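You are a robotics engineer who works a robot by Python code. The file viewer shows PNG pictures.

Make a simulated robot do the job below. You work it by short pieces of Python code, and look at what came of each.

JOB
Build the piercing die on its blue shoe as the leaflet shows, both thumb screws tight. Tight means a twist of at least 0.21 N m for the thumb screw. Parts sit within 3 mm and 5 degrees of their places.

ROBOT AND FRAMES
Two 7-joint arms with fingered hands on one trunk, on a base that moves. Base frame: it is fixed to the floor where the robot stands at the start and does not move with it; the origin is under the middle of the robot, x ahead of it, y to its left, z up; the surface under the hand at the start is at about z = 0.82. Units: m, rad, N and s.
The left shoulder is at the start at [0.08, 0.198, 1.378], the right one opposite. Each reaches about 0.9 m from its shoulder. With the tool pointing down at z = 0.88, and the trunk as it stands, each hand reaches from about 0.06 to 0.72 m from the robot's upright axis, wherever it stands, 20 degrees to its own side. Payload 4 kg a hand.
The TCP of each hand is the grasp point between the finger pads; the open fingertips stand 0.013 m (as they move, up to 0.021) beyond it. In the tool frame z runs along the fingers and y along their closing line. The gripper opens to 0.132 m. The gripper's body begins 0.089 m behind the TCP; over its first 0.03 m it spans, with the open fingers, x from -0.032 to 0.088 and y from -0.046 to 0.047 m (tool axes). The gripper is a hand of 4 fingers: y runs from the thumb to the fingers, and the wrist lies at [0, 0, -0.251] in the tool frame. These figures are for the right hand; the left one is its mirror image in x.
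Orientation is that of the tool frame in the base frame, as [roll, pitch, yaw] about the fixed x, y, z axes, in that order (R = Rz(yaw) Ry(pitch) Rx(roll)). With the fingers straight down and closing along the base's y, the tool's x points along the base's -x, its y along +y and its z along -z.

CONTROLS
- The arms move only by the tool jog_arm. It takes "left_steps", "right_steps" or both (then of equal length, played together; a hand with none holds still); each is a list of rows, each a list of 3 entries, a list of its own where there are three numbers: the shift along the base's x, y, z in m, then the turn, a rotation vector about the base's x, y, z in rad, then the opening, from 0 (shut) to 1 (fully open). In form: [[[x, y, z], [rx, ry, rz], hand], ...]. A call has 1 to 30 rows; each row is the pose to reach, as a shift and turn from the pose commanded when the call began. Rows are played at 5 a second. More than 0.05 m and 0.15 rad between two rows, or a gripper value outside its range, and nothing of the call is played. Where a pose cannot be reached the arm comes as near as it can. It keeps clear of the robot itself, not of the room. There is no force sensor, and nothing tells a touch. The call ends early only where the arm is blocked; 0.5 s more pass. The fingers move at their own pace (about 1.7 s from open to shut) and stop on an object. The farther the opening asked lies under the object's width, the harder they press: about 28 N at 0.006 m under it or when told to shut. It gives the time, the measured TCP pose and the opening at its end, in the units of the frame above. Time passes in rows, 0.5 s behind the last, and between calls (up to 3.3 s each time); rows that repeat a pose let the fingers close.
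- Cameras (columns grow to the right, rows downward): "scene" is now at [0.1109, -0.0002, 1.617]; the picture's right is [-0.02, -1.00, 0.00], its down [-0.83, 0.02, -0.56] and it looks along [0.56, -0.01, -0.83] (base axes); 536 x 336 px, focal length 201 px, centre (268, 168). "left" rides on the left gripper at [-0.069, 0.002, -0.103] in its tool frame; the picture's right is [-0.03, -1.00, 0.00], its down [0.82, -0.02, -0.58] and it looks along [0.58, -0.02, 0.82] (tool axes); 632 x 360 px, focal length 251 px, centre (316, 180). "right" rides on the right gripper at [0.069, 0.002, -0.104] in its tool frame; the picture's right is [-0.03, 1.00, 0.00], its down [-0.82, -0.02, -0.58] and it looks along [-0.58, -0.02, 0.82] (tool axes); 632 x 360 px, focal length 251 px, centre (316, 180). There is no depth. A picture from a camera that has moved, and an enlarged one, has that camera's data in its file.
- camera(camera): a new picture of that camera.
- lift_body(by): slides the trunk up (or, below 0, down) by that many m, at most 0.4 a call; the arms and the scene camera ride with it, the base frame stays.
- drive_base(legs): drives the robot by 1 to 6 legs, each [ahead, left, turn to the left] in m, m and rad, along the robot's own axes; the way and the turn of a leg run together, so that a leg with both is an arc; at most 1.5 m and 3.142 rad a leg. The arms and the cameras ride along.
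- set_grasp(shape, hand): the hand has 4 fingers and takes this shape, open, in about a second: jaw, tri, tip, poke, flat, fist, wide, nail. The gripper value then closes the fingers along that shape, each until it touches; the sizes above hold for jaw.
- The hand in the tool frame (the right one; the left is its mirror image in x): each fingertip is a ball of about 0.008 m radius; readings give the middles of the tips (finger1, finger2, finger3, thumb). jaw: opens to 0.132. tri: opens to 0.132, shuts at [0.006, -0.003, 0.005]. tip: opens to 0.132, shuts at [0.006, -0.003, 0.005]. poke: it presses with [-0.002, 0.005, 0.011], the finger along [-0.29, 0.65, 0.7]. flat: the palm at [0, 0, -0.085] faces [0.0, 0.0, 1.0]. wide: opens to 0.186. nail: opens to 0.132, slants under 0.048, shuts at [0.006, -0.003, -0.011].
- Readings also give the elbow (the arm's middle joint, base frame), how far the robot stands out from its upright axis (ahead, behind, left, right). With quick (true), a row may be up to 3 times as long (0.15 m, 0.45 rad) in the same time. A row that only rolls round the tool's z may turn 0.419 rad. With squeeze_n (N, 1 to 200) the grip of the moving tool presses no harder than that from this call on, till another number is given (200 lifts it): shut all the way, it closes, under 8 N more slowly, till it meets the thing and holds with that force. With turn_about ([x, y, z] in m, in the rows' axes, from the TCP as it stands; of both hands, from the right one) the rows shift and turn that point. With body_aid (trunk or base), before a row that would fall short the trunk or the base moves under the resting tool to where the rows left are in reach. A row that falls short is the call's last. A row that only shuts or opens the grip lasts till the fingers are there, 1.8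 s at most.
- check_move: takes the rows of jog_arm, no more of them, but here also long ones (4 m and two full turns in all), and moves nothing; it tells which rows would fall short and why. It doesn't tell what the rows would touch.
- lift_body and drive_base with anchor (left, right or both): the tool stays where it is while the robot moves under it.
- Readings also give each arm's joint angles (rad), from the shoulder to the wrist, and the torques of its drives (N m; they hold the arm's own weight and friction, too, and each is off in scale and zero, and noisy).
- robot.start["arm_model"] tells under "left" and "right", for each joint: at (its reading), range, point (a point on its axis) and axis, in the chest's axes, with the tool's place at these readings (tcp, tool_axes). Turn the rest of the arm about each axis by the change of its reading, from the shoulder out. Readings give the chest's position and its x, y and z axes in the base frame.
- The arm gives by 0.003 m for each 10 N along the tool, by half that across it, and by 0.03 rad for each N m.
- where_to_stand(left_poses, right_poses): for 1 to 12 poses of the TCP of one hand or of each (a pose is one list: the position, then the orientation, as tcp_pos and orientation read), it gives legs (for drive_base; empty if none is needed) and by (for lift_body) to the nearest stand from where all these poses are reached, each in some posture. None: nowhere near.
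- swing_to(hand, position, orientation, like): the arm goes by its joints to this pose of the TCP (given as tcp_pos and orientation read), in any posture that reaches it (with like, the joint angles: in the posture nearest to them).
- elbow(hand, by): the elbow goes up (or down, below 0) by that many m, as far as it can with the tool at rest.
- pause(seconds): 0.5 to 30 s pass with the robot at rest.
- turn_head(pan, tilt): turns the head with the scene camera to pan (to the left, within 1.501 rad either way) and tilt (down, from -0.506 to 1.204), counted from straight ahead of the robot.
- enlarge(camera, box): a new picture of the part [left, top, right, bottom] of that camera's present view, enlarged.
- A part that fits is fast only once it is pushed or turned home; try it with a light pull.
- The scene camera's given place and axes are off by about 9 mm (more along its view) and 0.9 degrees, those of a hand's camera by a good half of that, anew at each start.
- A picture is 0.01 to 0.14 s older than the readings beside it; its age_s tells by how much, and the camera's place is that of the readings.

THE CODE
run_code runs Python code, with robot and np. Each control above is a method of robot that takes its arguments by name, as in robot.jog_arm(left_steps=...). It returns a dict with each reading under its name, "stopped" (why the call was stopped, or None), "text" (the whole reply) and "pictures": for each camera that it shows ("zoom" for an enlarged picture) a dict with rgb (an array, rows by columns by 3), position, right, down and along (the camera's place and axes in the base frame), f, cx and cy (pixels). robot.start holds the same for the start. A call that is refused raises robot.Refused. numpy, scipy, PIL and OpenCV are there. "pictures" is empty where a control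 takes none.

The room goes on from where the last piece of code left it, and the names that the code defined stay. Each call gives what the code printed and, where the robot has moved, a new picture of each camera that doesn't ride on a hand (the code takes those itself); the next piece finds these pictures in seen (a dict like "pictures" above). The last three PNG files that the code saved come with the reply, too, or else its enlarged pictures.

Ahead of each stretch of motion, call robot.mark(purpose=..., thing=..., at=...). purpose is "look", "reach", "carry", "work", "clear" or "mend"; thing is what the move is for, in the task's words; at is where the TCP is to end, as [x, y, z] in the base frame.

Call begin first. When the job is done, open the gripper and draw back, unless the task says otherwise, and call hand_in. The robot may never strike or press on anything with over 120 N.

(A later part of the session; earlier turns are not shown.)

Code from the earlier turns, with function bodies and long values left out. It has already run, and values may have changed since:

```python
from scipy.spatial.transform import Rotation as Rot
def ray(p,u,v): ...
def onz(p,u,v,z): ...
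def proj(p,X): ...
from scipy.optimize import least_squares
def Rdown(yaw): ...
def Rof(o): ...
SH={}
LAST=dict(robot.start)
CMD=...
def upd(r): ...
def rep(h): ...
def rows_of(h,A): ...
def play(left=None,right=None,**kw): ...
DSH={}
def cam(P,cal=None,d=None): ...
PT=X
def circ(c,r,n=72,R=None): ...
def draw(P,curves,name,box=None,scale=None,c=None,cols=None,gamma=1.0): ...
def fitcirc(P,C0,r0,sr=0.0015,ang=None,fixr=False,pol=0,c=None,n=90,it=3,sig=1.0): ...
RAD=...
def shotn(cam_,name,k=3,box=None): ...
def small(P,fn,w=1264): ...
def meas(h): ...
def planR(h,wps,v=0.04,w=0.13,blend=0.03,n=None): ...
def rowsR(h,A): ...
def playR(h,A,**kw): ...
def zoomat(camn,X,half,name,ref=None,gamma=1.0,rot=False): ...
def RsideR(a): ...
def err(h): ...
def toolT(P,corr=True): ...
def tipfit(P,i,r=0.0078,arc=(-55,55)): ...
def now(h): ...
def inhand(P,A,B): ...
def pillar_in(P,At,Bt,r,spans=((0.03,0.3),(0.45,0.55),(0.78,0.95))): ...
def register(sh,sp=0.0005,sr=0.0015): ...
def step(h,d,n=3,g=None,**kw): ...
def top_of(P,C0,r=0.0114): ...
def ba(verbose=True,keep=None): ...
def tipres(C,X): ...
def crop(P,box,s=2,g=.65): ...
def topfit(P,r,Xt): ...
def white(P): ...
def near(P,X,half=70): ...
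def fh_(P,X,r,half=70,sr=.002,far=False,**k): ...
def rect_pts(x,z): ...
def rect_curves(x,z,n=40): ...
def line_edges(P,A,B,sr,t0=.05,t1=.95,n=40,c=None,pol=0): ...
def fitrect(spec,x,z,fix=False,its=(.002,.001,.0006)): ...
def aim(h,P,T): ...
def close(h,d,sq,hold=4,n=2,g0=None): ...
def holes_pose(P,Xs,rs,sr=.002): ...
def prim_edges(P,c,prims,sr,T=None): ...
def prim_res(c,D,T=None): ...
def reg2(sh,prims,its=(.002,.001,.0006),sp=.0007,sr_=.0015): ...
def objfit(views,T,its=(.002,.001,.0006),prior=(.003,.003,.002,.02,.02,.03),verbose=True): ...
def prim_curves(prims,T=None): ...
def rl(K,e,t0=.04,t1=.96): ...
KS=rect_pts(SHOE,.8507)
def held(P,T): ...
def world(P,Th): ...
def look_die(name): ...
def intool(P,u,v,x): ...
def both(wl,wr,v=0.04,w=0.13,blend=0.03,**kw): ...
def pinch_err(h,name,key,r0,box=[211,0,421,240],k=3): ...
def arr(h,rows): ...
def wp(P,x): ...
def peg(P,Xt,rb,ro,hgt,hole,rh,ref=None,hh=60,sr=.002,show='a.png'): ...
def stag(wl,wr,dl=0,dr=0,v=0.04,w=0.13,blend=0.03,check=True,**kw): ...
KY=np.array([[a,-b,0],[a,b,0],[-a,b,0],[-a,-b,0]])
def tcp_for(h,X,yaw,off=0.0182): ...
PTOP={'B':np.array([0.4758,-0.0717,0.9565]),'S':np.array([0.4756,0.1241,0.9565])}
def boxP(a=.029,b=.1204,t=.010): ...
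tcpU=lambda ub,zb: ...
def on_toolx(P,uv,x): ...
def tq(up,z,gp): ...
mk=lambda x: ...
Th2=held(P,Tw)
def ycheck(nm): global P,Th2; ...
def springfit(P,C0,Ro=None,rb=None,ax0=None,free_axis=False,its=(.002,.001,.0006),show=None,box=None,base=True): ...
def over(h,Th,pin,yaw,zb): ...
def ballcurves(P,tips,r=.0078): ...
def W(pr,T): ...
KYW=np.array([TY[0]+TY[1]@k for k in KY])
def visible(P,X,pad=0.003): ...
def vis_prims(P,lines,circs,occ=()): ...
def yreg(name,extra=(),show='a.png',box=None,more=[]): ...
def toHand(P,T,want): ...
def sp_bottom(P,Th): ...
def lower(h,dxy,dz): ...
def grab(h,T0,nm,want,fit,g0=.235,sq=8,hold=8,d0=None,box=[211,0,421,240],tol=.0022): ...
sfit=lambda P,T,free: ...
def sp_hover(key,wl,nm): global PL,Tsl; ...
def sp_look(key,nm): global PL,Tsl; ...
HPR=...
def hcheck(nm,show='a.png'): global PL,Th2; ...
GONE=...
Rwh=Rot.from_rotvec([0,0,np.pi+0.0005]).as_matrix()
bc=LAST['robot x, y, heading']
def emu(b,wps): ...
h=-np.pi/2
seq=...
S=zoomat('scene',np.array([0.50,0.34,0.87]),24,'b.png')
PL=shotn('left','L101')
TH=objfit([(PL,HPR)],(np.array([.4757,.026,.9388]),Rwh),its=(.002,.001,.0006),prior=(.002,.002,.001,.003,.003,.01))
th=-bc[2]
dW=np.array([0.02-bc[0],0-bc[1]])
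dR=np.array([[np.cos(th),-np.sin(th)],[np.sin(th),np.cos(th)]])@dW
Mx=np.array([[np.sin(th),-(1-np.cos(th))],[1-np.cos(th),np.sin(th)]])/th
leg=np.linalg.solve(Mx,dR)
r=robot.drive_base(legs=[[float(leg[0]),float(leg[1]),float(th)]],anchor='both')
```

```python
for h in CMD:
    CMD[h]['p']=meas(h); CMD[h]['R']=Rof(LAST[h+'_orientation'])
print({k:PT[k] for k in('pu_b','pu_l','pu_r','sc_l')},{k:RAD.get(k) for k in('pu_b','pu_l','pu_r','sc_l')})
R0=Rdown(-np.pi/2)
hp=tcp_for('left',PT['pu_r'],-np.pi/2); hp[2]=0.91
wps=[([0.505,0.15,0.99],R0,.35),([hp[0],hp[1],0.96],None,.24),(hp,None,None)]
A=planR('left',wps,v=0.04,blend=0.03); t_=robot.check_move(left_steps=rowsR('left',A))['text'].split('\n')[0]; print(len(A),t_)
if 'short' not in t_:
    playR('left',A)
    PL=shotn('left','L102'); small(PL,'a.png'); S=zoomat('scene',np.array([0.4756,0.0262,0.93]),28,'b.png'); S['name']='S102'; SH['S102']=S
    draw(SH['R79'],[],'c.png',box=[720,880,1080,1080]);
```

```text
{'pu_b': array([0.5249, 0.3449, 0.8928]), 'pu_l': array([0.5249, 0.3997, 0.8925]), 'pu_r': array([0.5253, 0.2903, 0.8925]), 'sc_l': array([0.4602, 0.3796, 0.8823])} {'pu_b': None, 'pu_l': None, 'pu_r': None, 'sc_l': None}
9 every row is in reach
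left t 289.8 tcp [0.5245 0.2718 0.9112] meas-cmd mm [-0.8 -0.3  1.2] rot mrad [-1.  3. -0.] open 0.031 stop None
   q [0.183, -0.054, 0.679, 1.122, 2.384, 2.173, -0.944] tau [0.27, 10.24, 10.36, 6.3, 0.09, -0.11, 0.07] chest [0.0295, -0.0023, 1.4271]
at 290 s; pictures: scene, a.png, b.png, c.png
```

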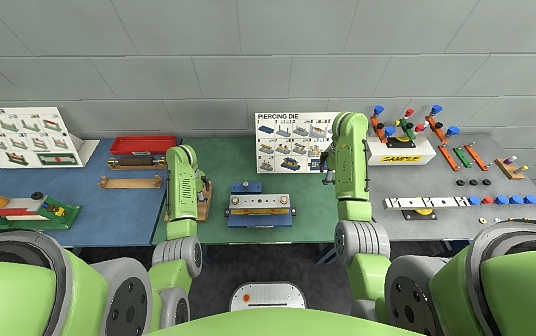

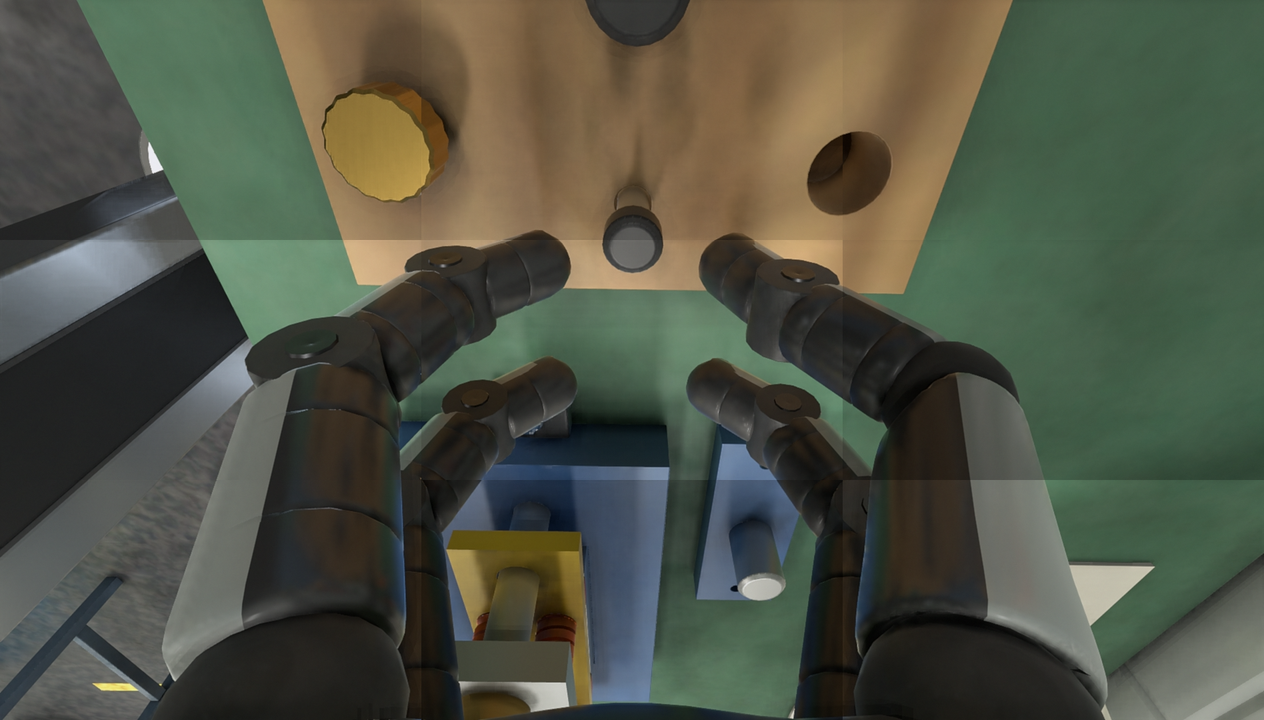

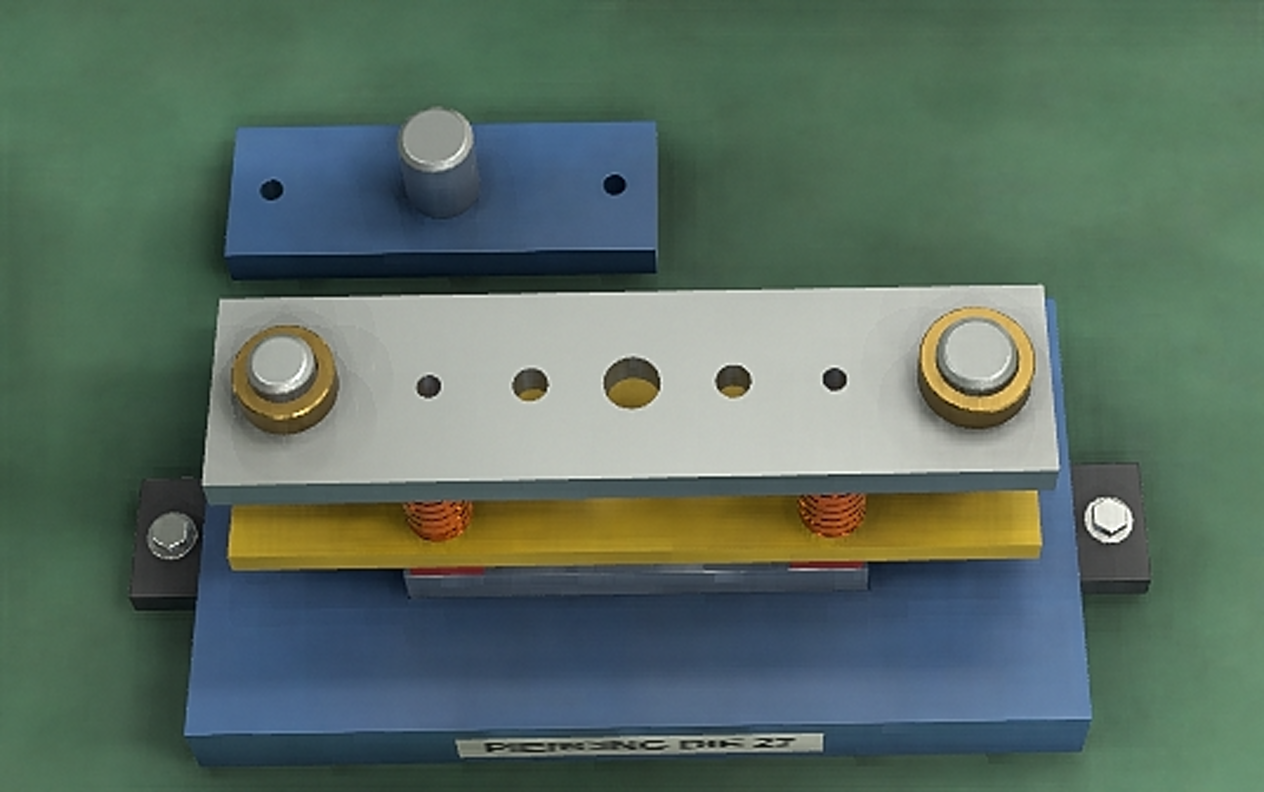

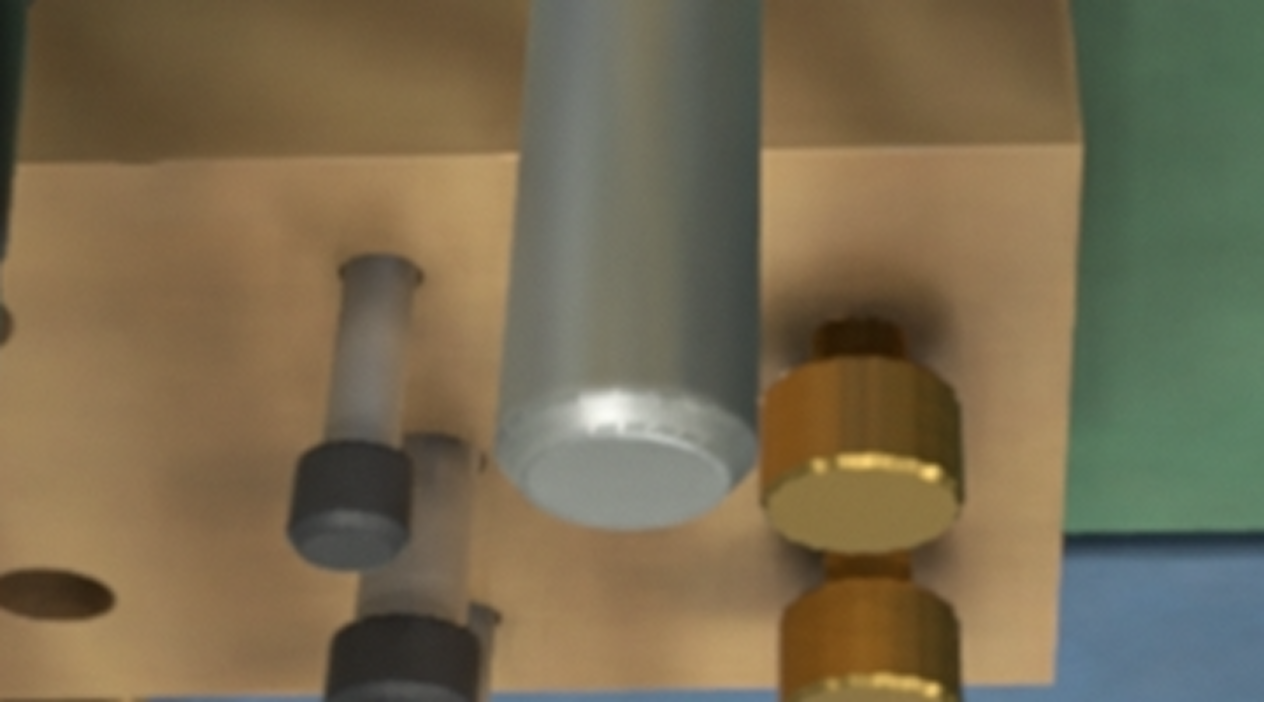

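```python
P=SH['R79']; c=cam(P); sc=1264/360
def on_y(uv,y):
    o,d=ray(c,720+uv[0]/sc,880+uv[1]/sc); return np.round(o+d*(y-o[1])/d[1],4)
yp=0.2903
print('punch: base',on_y((380,255),yp-.005),'head bottom',on_y((353,441),yp-.0075),'cyl top',on_y((350,510),yp-.0075),'top',on_y((349,546),yp),'width',on_y((290,500),yp)[0]-on_y((412,500),yp)[0],'shank',on_y((334,350),yp)[0]-on_y((410,350),yp)[0])
print('big: head bottom',on_y((405,615),.3449-.0105),'cyl top',on_y((403,683),.3449-.0105),'w',on_y((327,670),.3449)[0]-on_y((480,670),.3449)[0],'shank',on_y((363,580),.3449)[0]-on_y((470,580),.3449)[0])
X=onz(cam(PL),377*1.5,147*1.5,0.8823); print(X); f=fitcirc(PL,X,.012,.002); print(f['C'],f['r'],f['inl']); ys=f['C'][1]
print('screw: base',on_y((862,318),ys-.006),'head bottom',on_y((862,355),ys-.013),'cyl top',on_y((862,455),ys-.013),'top',on_y((864,511),ys),'w',on_y((761,450),ys)[0]-on_y((963,450),ys)[0],'neck',on_y((815,345),ys)[0]-on_y((907,345),ys)[0])
PT['sc_r']=f['C']
PL=shotn('left','L102z',6,[263,60,369,150]); 
f=fitcirc(PL,PT['pu_r'],.006,.0012); print(f['C'],f['r'],f['inl'])
draw(PL,[circ(f['C'],f['r'],40),circ(f['C']-[0,0,.0015],.0075,40),circ(f['C']-[0,0,.009],.0075,40),circ(np.r_[f['C'][:2],.861],.0049,40)],'a.png',gamma=.6)
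draw(SH['L102'],[],'b.png',box=[440,80,720,340],gamma=.8);
```

```text
punch: base [0.5244 0.2853 0.8612] head bottom [0.5244 0.2828 0.8855] cyl top [0.5237 0.2828 0.8935] top [0.5247 0.2903 0.8945] width 0.015600000000000058 shank 0.010199999999999987
big: head bottom [0.5238 0.3344 0.8857] cyl top [0.5231 0.3344 0.8938] w 0.021499999999999964 shank 0.01539999999999997
[0.4591 0.3115 0.8823]
[0.4589 0.3108 0.8823] 0.012876869780548228 0.43333333333333335
screw: base [0.4597 0.3048 0.8613] head bottom [0.4597 0.2978 0.8694] cyl top [0.46   0.2978 0.8818] top [0.46   0.3108 0.8832] w 0.02739999999999998 neck 0.012899999999999967
[0.5244 0.2898 0.8925] 0.005756824934586451 0.9
at 290 s; pictures: a.png, b.png
```

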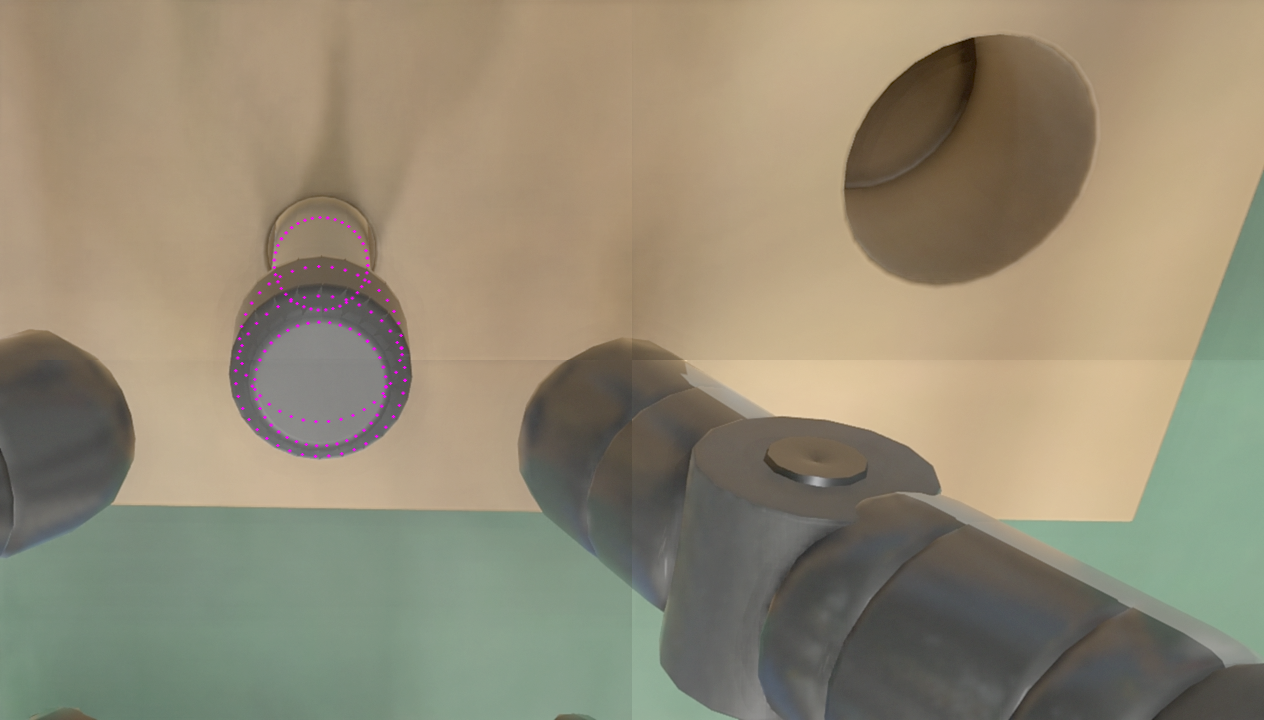

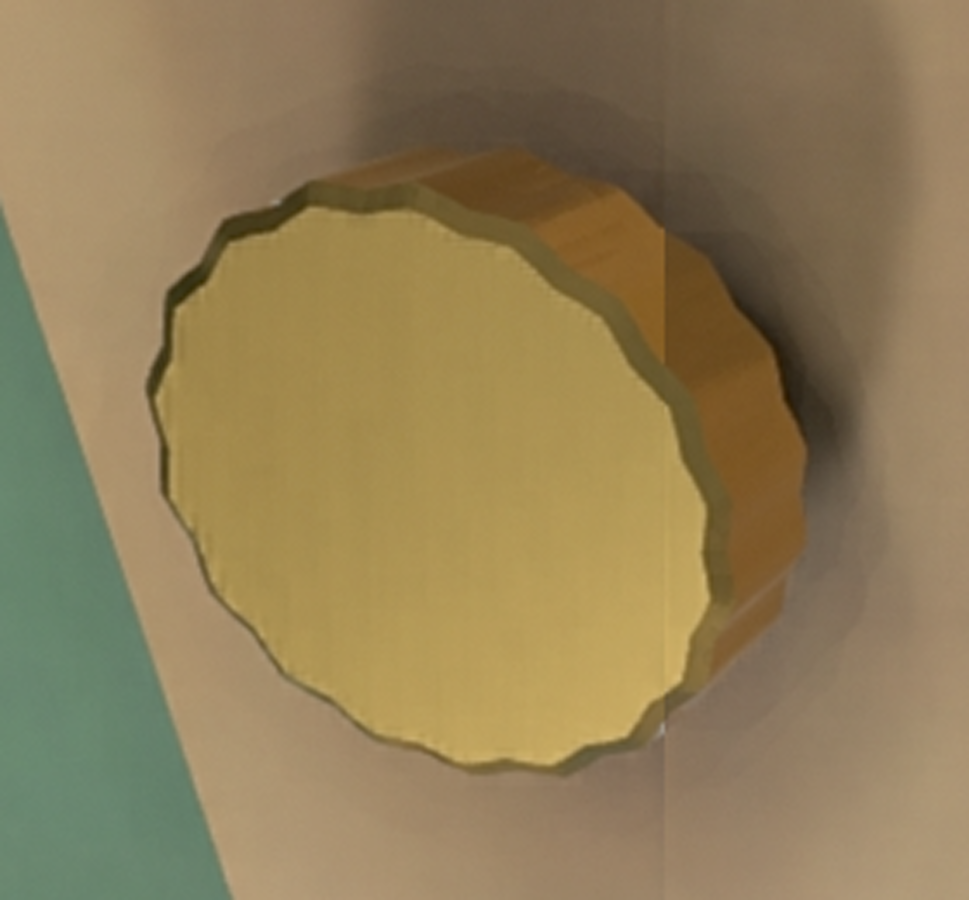

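```python
def headfit(P,T0,rt,ro,hh,ch,free=False,its=(.0015,.0008,.0005),show=None,extra=None,fitr=False,box=None,side=True):
    c=cam(P); t,R=toolT(P); C0,R0_=T0; x=np.r_[C0,rt,ro,0,0]; v=c['position']-C0; a=np.degrees(np.arctan2(v[1],v[0]))
    def mk(x):
        T=(x[:3],Rot.from_rotvec([x[5],x[6],0]).as_matrix()@R0_)
        pr=[('c',[0,0,0],x[3]),('c',[0,0,-ch],x[4],(a-50,a+50)),('c',[0,0,-ch],x[4],(a+130,a+230)),('c',[0,0,-hh],x[4],(a-45,a+45))]
        if extra: pr+=extra(T,c,a)
        return T,pr
    x0=x.copy(); w=np.array([.004,.004,.0002 if fitr else .004]+[.002 if fitr else 1e-6]*2+[.05 if free else 1e-5]*2)
    for sr in its:
        T,pr=mk(x); D=prim_edges(P,c,pr,sr,T); idx=[[i for i,q in enumerate(pr) if q is p][0] for p,E in D]
        def f(y):
            T,pr=mk(y); return np.concatenate([v/1.0 for v in prim_res(c,[(pr[i],E) for i,(p,E) in zip(idx,D)],T)]+[(y-x0)/w*.5])
        x=least_squares(f,x,x_scale=1e-3,loss='soft_l1',f_scale=.5).x
    T,pr=mk(x); res=prim_res(c,[(pr[i],E) for i,(p,E) in zip(idx,D)],T)
    print(P['name'],'top',np.round(x[:3],4),'rt %.2f ro %.2f'%(x[3]*1e3,x[4]*1e3),'axis',np.round(T[1][:,2],3),'in hand',np.round(R.T@(x[:3]-t)*1e3,1),[(len(v),round(float(np.median(v)),1),round(float(np.std(v)),1)) for v in res])
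    if show: draw(P,prim_curves(pr,T),show,box=box,gamma=.6)
    return T
def sil(r,z0,z1):
    def g(T,c,a):
        o=T[1].T@(c['position']-T[0]); L=np.hypot(o[0],o[1]); b=np.arctan2(o[1],o[0]); k=np.arccos(r/L)
        return [('l',[r*np.cos(b+s*k),r*np.sin(b+s*k),z0],[r*np.cos(b+s*k),r*np.sin(b+s*k),z1],0,1) for s in(-1,1)]
    return g
X=onz(cam(PL),*proj(cam(PL),f['C']),0.8947)
Tp=headfit(PL,(X,np.eye(3)),.00566,.0078,.010,.002,fitr=True,show='a.png',box=[350,250,650,750])
```

```text
L102z top [0.5244 0.2847 0.8798] rt 6.31 ro 8.96 axis [-0.  0.  1.] in hand [-12.4   0.2  30.6] [(22, -0.1, 1.8), (37, -0.5, 0.3), (38, 0.1, 0.3), (38, 0.6, 0.6)]
at 290 s; pictures: a.png
```

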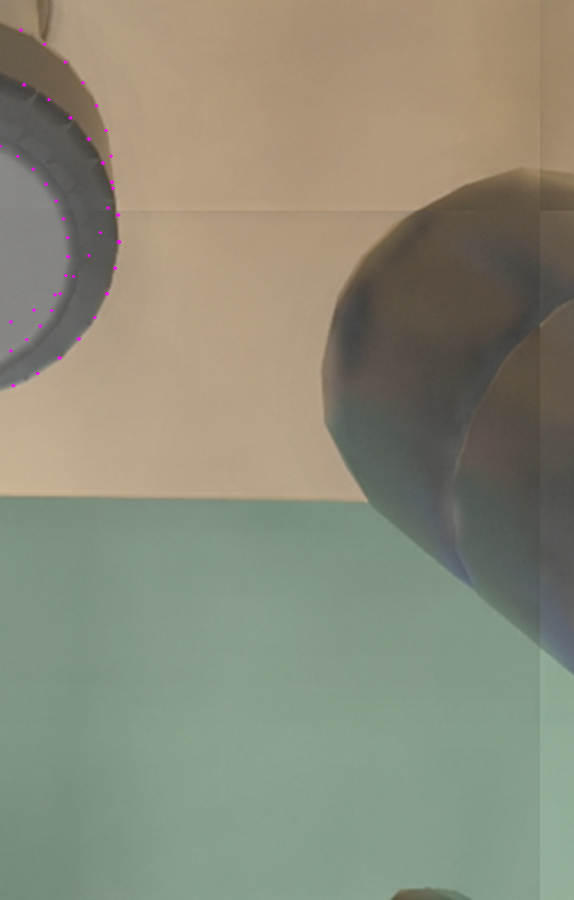

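```python
P=SH['L102']; print({k:(PT[k],RAD.get(k)) for k in('p1','p2','p3','p4','st_bl','st_br','st_fl','shank')})
pr=vis_prims(P,[(KS[0],KS[1]),(KS[1],KS[2]),(KYW[3],KYW[0])],[],[(np.array([.4757,.1,0]),.045,.887,.957)])
reg2('L102',pr,(.003,.0015,.0007),sp=.001,sr_=.0015); DSH['L102z']=DSH['L102'].copy()
PL=SH['L102z']; c=cam(PL)
X=onz(c,*proj(cam(PL,d=np.zeros(6)),f['C']),0.8947); g=fitcirc(PL,X,.0057,.0008); print(g['C'],g['r'],g['inl'])
for nm,dz,an in(('chamfer near',.002,(40,140)),('chamfer far',.002,(220,320)),('bottom',.010,(45,135))):
    q=fitcirc(PL,g['C']-[0,0,dz],.0078,.0007,ang=an,fixr=True); print(nm,np.round((q['C']-g['C'])*1e3,2),q['inl'])
q=fitcirc(PL,g['C']-[0,0,.002],.0078,.0007,ang=[(40,140),(170,370)]); print(np.round((q['C']-g['C'])*1e3,2),q['r'],q['inl'])
q=fitcirc(PL,np.r_[g['C'][:2],.861],.0053,.001,ang=(-10,190)); print('hole',np.round((q['C']-g['C'])*1e3,2),q['r'],q['inl'])
draw(PL,[circ(g['C'],g['r'],40),circ(g['C']-[0,0,.002],.0078,40),circ(g['C']-[0,0,.010],.0078,40),circ(q['C'],q['r'],40)],'a.png',gamma=.6,box=[190,160,450,480]);
```

```text
{'p1': (array([0.5036, 0.0964, 0.8506]), None), 'p2': (array([ 0.5039, -0.0442,  0.8506]), None), 'p3': (array([ 0.4474, -0.0441,  0.8506]), None), 'p4': (array([0.4472, 0.0963, 0.8506]), None), 'st_bl': (array([0.6192, 0.4304, 0.8612]), None), 'st_br': (array([0.6199, 0.2609, 0.8613]), None), 'st_fl': (array([0.4304, 0.4298, 0.8612]), None), 'shank': (array([0.5967, 0.0933, 0.8716]), None)}
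reg2 L102 [ 0.7  0.2  1.8 -0.1  0.5 -0.6] 0 [(26, 0.0), (27, 0.0), (25, 0.1)]
[0.5251 0.2901 0.8947] 0.005598326832225551 0.7777777777777778
chamfer near [-0.    0.34 -2.  ] 0.8787878787878788
chamfer far [ 0.01  0.02 -2.  ] 0.7575757575757576
bottom [ -0.    -0.09 -10.  ] 0.8
[ 0.01  0.18 -2.  ] 0.007928558607178214 0.8484848484848485
hole [  0.09   0.13 -33.7 ] 0.005732096046891593 0.6060606060606061
at 290 s; pictures: a.png
```

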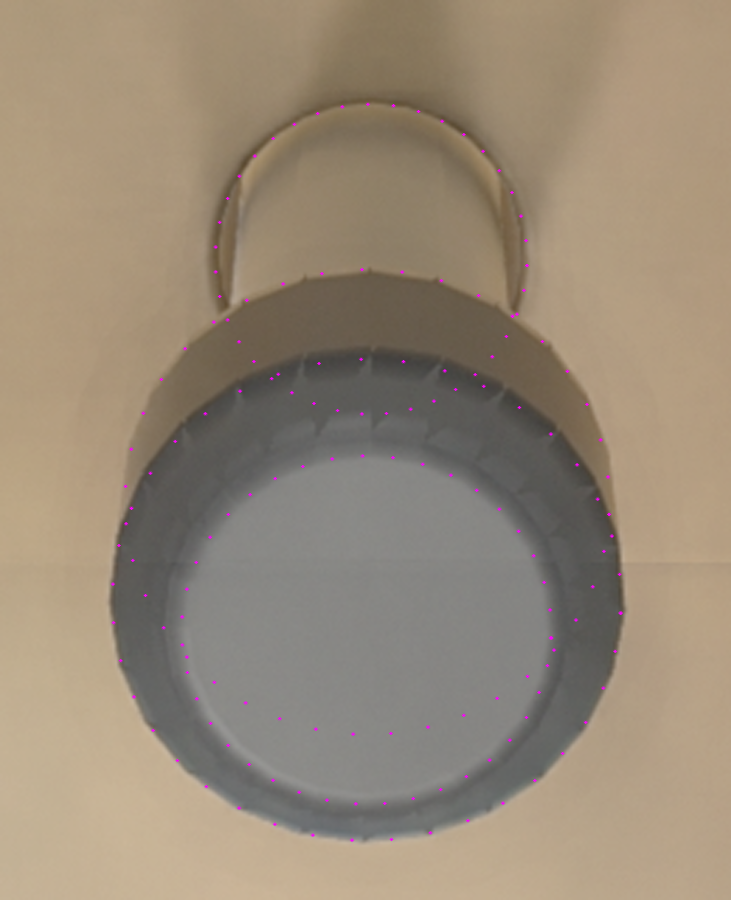

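```python
PS_=(.0056,.0079,.0097,.0025); PB_=(.0086,.0109,.0097,.0025)
Tp=headfit(PL,(g['C'],np.eye(3)),*PS_)
pfitS=lambda P,T,free: headfit(P,T,*PS_,free=False,show='b.png',its=(.0025,.0012,.0006))
d=toHand(PL,Tp,[-.0182,0,-.0025]); print(d)
robot.mark(purpose='reach',thing='small punch',at=[float(x) for x in CMD['left']['p']+d])
PL,Tp,Thp=grab('left',Tp,'L103',[-.0182,0,-.0025],pfitS,g0=.2,sq=8,d0=d)
```

```text
L102z top [0.5251 0.2903 0.8953] rt 5.60 ro 7.90 axis [-0.  0.  1.] in hand [-19.1   0.3  13.8] [(37, 0.2, 0.5), (37, -0.6, 0.2), (40, -0.2, 0.3), (35, 1.1, 0.6)]
[-0.0003  0.0009 -0.0164]
left t 290.8 tcp [0.5239 0.2721 0.893 ] meas-cmd mm [-1.2 -0.8 -0.6] rot mrad [-1.  3.  1.] open 0.0311 stop None
   q [0.183, -0.045, 0.635, 1.117, 2.421, 2.11, -0.906] tau [-0.06, 10.57, 10.38, 6.04, 0.07, -0.13, 0.05] chest [0.0297, -0.002, 1.4271]
L103a top [0.5241 0.2913 0.8952] rt 5.60 ro 7.90 axis [-0.  0.  1.] in hand [-19.3  -1.4  -2.6] [(32, -0.2, 0.5), (37, -0.2, 0.5), (39, -0.2, 0.2), (35, 0.4, 0.2)]
rest [1.4 1.1 0.1]
left t 293.3 tcp [0.5254 0.2734 0.8941] meas-cmd mm [-0.7 -0.3  0.3] rot mrad [-1.  1. -0.] open 0.0075 stop None
   q [0.183, -0.042, 0.634, 1.114, 2.423, 2.11, -0.906] tau [0.1, 10.64, 10.53, 5.95, 0.02, -0.05, 0.03] chest [0.0298, -0.002, 1.4271]
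   tips [[-0.0184, 0.015, 0.0053], [0.0178, 0.0068, 0.0036], [0.0184, -0.005, 0.004], [-0.0178, -0.0117, 0.0049]]
L103b top [0.5222 0.2916 0.8959] rt 5.60 ro 7.90 axis [-0.  0.  1.] in hand [-19.5   1.9  -2.6] [(31, 0.4, 0.8), (30, -0.1, 1.1), (39, -0.2, 0.4), (37, 0.2, 0.5)]
at 293 s; pictures: scene, b.png
```

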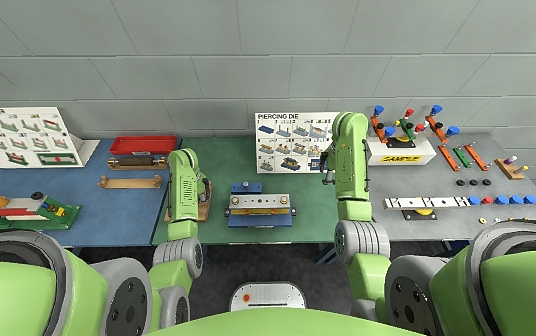

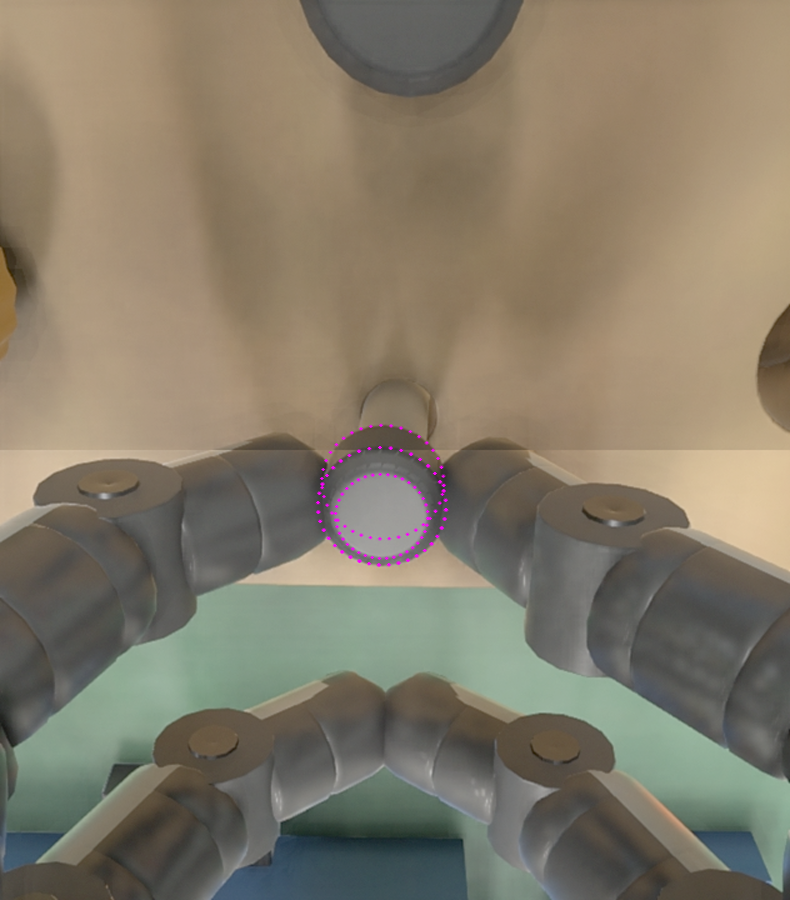

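```python
PZ=shotn('left','L104',6,[263,90,369,180]); 
Tp=headfit(PZ,Tp,*PS_); t,R=toolT(PZ)
tips=PZ['tips']; print(tips)
draw(PZ,ballcurves(PZ,tips[[0,3]])+[np.array([t+R@tips[0],t+R@tips[3],Tp[0]-[0,0,.0075]]),circ(Tp[0]-[0,0,.0075],.0079,30)],'a.png',gamma=.6);
```

```text
L104 top [0.5221 0.2919 0.8965] rt 5.60 ro 7.90 axis [-0.  0.  1.] in hand [-19.8   2.   -3.2] [(28, 0.4, 0.9), (39, -0.9, 0.6), (33, -0.8, 1.2), (35, 1.4, 1.6)]
[[-0.0184  0.015   0.0053]
 [ 0.0178  0.0068  0.0036]
 [ 0.0184 -0.005   0.004 ]
 [-0.0178 -0.0117  0.0049]]
at 293 s; pictures: a.png
```

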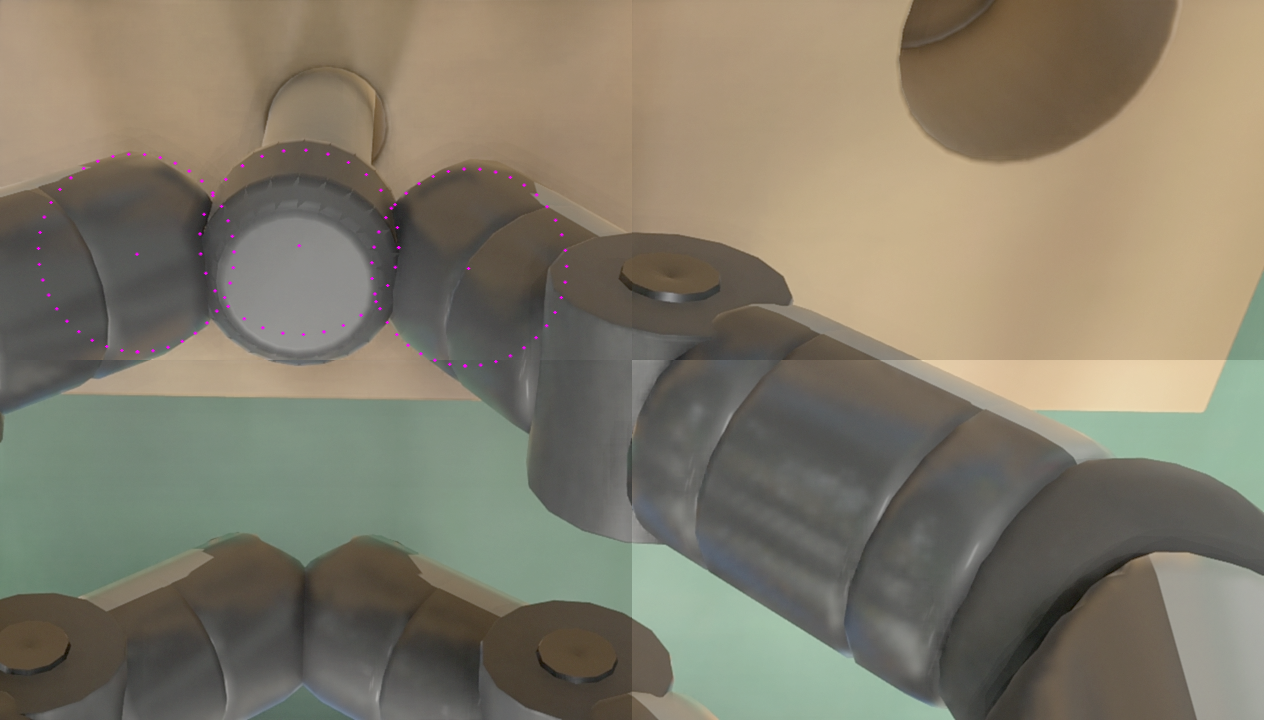

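```python
Thp=held(PZ,Tp)
robot.mark(purpose='carry',thing='small punch',at=[0.4759,0.037,0.96])
play(left=arr('left',[([.0006,0,.003],None),([.001,0,.010],None),([.001,0,.020],None),([.001,0,.031],None),([.001,0,.042],None),([.001,0,.051],None),([.001,0,.055],None)]))
print(LAST['left_fingertips'])
PZ=shotn('left','L105',6,[263,60,369,180]); Tp=headfit(PZ,world(PZ,Thp),*PS_); draw(PZ,[],'a.png',gamma=.6,box=[100,0,540,720])
S=zoomat('scene',np.array([0.525,0.29,0.90]),24,'b.png'); PR=zoomat('right',np.array([0.525,0.29,0.90]),24,'c.png')
```

```text
left t 295.1 tcp [0.5264 0.2742 0.9496] meas-cmd mm [-0.7  0.5  0.8] rot mrad [-3.  1. -0.] open 0.0075 stop None
   q [0.187, -0.089, 0.794, 1.134, 2.285, 2.327, -1.045] tau [0.21, 10.87, 10.61, 5.72, 0.01, -0.13, 0.08] chest [0.0298, -0.002, 1.4271]
[[-0.0184, 0.015, 0.0053], [0.0178, 0.0068, 0.0036], [0.0184, -0.005, 0.004], [-0.0178, -0.0117, 0.0049]]
L105 top [0.5242 0.2934 0.9523] rt 5.60 ro 7.90 axis [-0.001  0.001  1.   ] in hand [-19.5   1.9  -2.5] [(34, 0.2, 0.8), (39, -0.9, 1.4), (35, -0.4, 0.9), (36, 0.7, 1.0)]
at 295 s; pictures: scene, a.png, b.png, c.png
```

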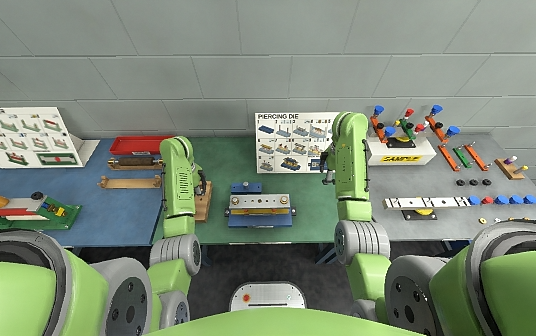

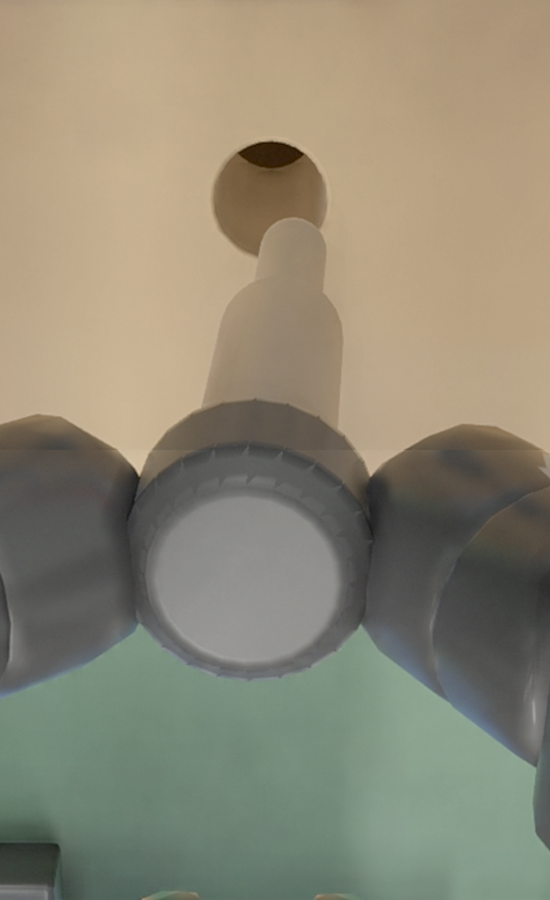

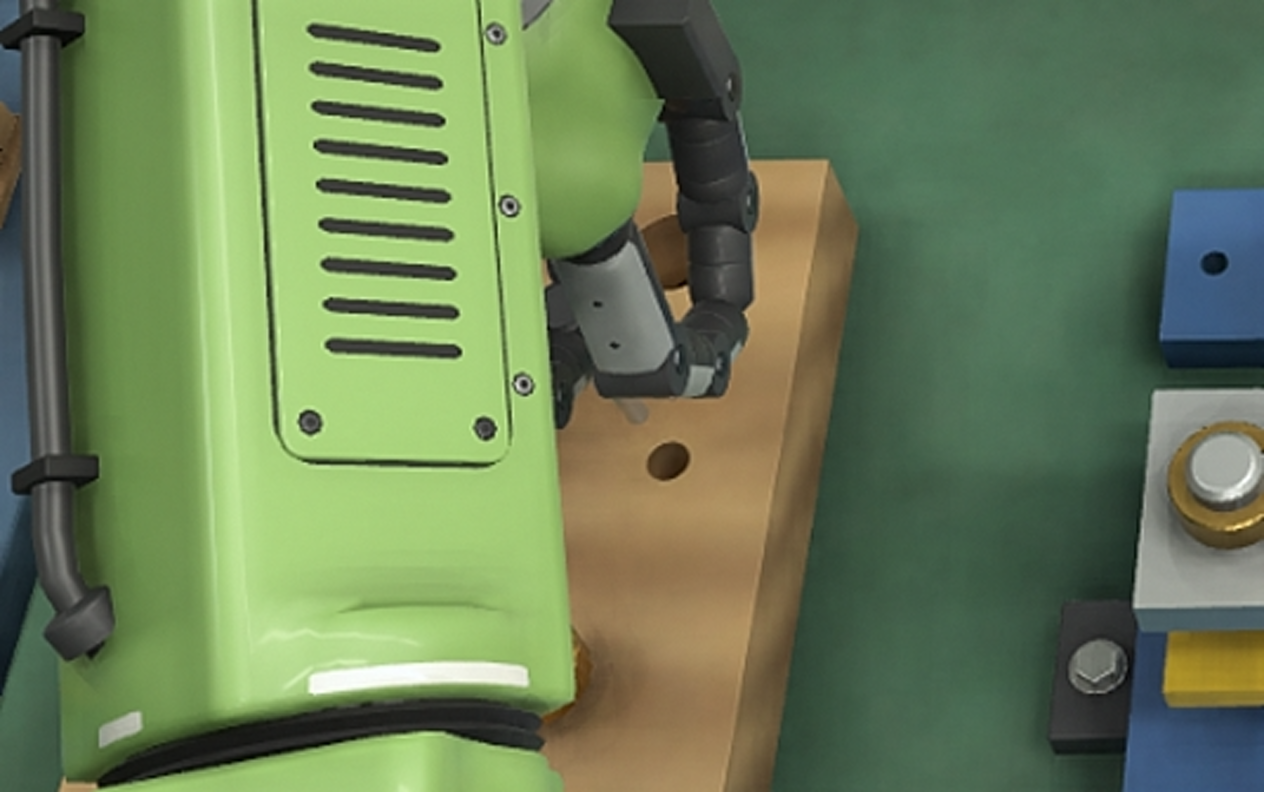

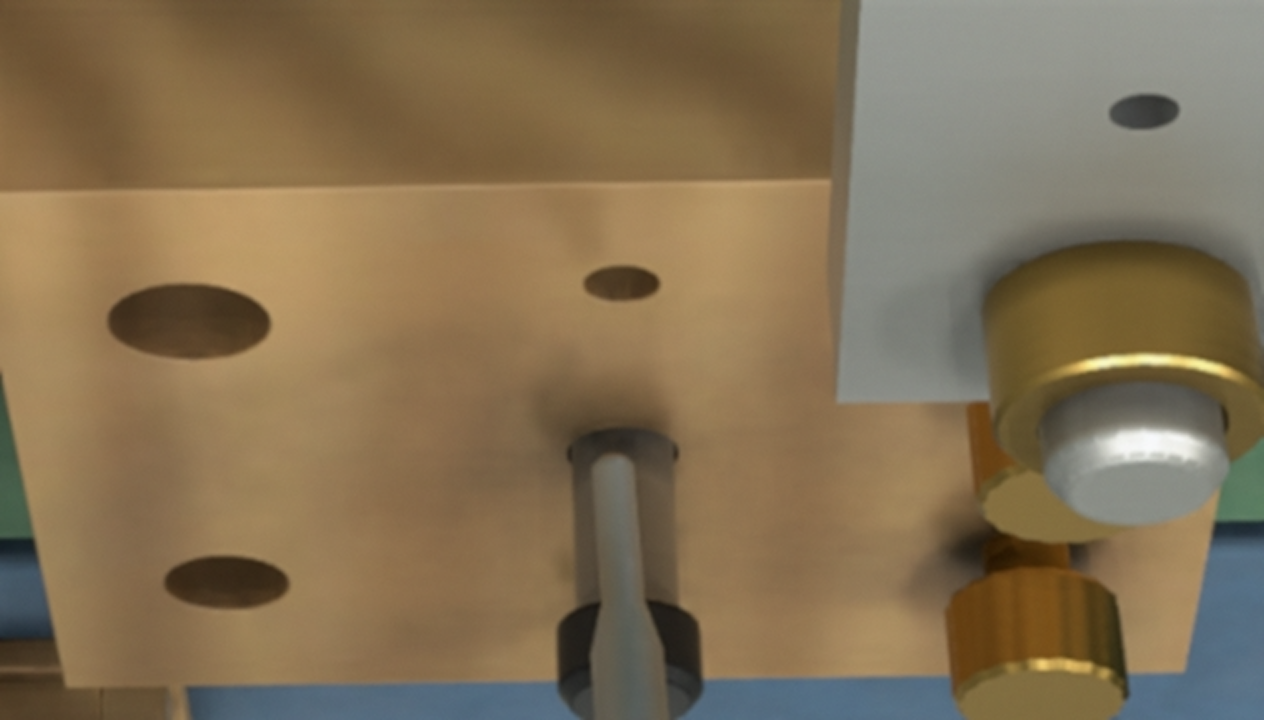

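```python
Thp=held(PZ,Tp); PR['name']='R105'; SH['R105']=PR
hole=np.array([0.5252,0.2903,0.8612])
def reg_pt(P,X,uv):
    d0=DSH.get(P['name'],np.zeros(6))
    s=least_squares(lambda d:np.r_[(proj(cam(P,d=d),X)-uv).ravel()*5,(d-d0)/([.001]*3+[.003]*3)],d0,x_scale=1e-3); DSH[P['name']]=s.x; print('reg',np.round(s.x*1e3,1))
reg_pt(PR,hole,np.array([621.5,283])/2)
q=fitcirc(PZ,hole,.0057,.002,ang=(10,230)); print(q['C'],q['r'],q['inl']); reg_pt(PZ,hole,q['uv'])
def tipfit(views,X0,r):
    def f(X):
        o=[]
        for P,uv in views:
            c=cam(P); v=c['position']-X; v[2]=0; v/=np.linalg.norm(v); o.append((proj(c,X+r*v)-uv)/(c['f']/np.linalg.norm(c['position']-X))*1e3)
        return np.concatenate(o)
    s=least_squares(f,X0,x_scale=1e-3); print('tip',s.x,'res mm',np.round(s.fun,2)); return s.x
tip=tipfit([(PZ,np.array([294/1.25+100,217/1.25])),(PR,np.array([613,454])/2)],np.array([.525,.29,.88]),.0029)
Tw=world(PZ,Thp); ax=Tw[0]-tip; print(Tw[0],np.linalg.norm(ax),ax/np.linalg.norm(ax))
t,R=toolT(PZ); tipH=R.T@(tip-t); print(tipH,Thp[0])
c=cam(PZ); print('point width',67/1.25/c['f']*((tip-c['position'])@c['along']))
cR=cam(PR)
for v in(454,600,650): 
    o,d=ray(cR,622/2,v/2); print(v,o+d*(0.291-o[1])/d[1])
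```

```text
reg [-0.  -0.3  0.2  1.9 -0.1 -0. ]
[0.5251 0.2911 0.8612] 0.005731802922233775 0.9452054794520548
reg [ 0.1  0.5  0.2 -1.   0.1  0. ]
tip [0.5273 0.2925 0.8845] res mm [-0.17 -0.   -0.14  0.01]
[0.5243 0.2928 0.9525] 0.06809503385017986 [-0.0448  0.0047  0.999 ]
[-0.0195 -0.0012  0.0656] [-0.0195  0.0019 -0.0025]
point width 0.006038629745300798
454 [0.5259 0.291  0.8839]
600 [0.5266 0.291  0.9024]
650 [0.5268 0.291  0.9084]
at 295 s; pictures: none, as the robot has not moved
```

```python
HOLE={k:TH[0]+TH[1]@[0,-k*0.029,0] for k in(-2,-1,0,1,2)}; print(HOLE)
KH=np.array([TH[0]+TH[1]@k for k in KY])
def plumb(topH,tipH,yaw,X):
    R=Rdown(yaw); a=R@(topH-tipH); a/=np.linalg.norm(a); v=np.cross(a,[0,0,1]); R=Rot.from_rotvec(v/np.linalg.norm(v)*np.arcsin(np.linalg.norm(v))).as_matrix()@R
    return np.array(X)-R@tipH,R
topH=Thp[0].copy(); GONE|={'pu_r'}
pt,Rt=plumb(topH,tipH,-np.pi/2,HOLE[1]+[0,0,.007]); print(pt)
wps=[([0.525,0.245,1.0],None,None),([0.512,0.10,1.024],Rt,None),([pt[0]+.003,pt[1]+.005,1.022],None,None),(pt,None,None)]
A=planR('left',wps,v=0.028,blend=0.025); t_=robot.check_move(left_steps=rowsR('left',A))['text'].split('\n')[0]; print(len(A),t_)
def hreg(name,occ=(),skip=(),show='a.png',more=[],box=None):
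    P=SH[name]; rr={-2:.0035,-1:.0051,0:.00805,1:.0051,2:.0035}
    pr=vis_prims(P,[(KH[i],KH[(i+1)%4]) for i in range(4)],[(HOLE[k],rr[k]) for k in HOLE if k not in skip],list(occ)+[(PTOP['B'],.0155,.93,.9565),(PTOP['S'],.0135,.93,.9565)])
    reg2(name,pr,(.003,.0012,.0007),sp=.0015,sr_=.003)
    if show: draw(P,prim_curves(pr)+more,show,box=box)
if 'short' not in t_:
    playR('left',A); PL=shotn('left','L106'); t,R=toolT(PL); hreg('L106',[(t+R@tipH,.005,t[2]-.066,t[2]),(t+R@topH,.008,t[2]-.008,t[2]+.003)],skip=(1,))
    t,R=toolT(PL); print('tip-hole',np.round((t+R@tipH-HOLE[1])*1e3,1),'axis',R@(topH-tipH)/.068)
    draw(PL,[circ(HOLE[1],.0051,30),circ(t+R@tipH,.003,20),circ(t+R@topH,.0056,20)],'b.png',box=[800,180,1100,500],gamma=.7)
    PR=zoomat('right',HOLE[1]+[0,0,.015],18,'c.png'); PR['name']='R106'; SH['R106']=PR
```

```text
{-2: array([ 0.4761, -0.032 ,  0.9387]), -1: array([ 0.476 , -0.003 ,  0.9387]), 0: array([0.4759, 0.026 , 0.9388]), 1: array([0.4759, 0.055 , 0.9388]), 2: array([0.4758, 0.084 , 0.9388])}
[0.4777 0.0354 1.0113]
12 every row is in reach
left t 298.3 tcp [0.4757 0.0335 1.0124] meas-cmd mm [-2.  -1.9  1.1] rot mrad [ 1. -3.  2.] open 0.0075 stop None
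   q [-0.405, -0.183, 1.002, 1.154, 2.016, 2.691, -0.73] tau [0.55, 10.53, 10.9, 5.59, 0.08, -0.06, 0.03] chest [0.027, -0.0029, 1.4313]
reg2 L106 [ 0.8 -1.4  0.   1.1 -0.   0.5] 0 [(29, -0.0), (27, -0.0), (40, 0.0)]
tip-hole [-0.7 -1.9  7.2] axis [-0.0057 -0.0032  1.0014]
at 298 s; pictures: scene, a.png, b.png, c.png
```

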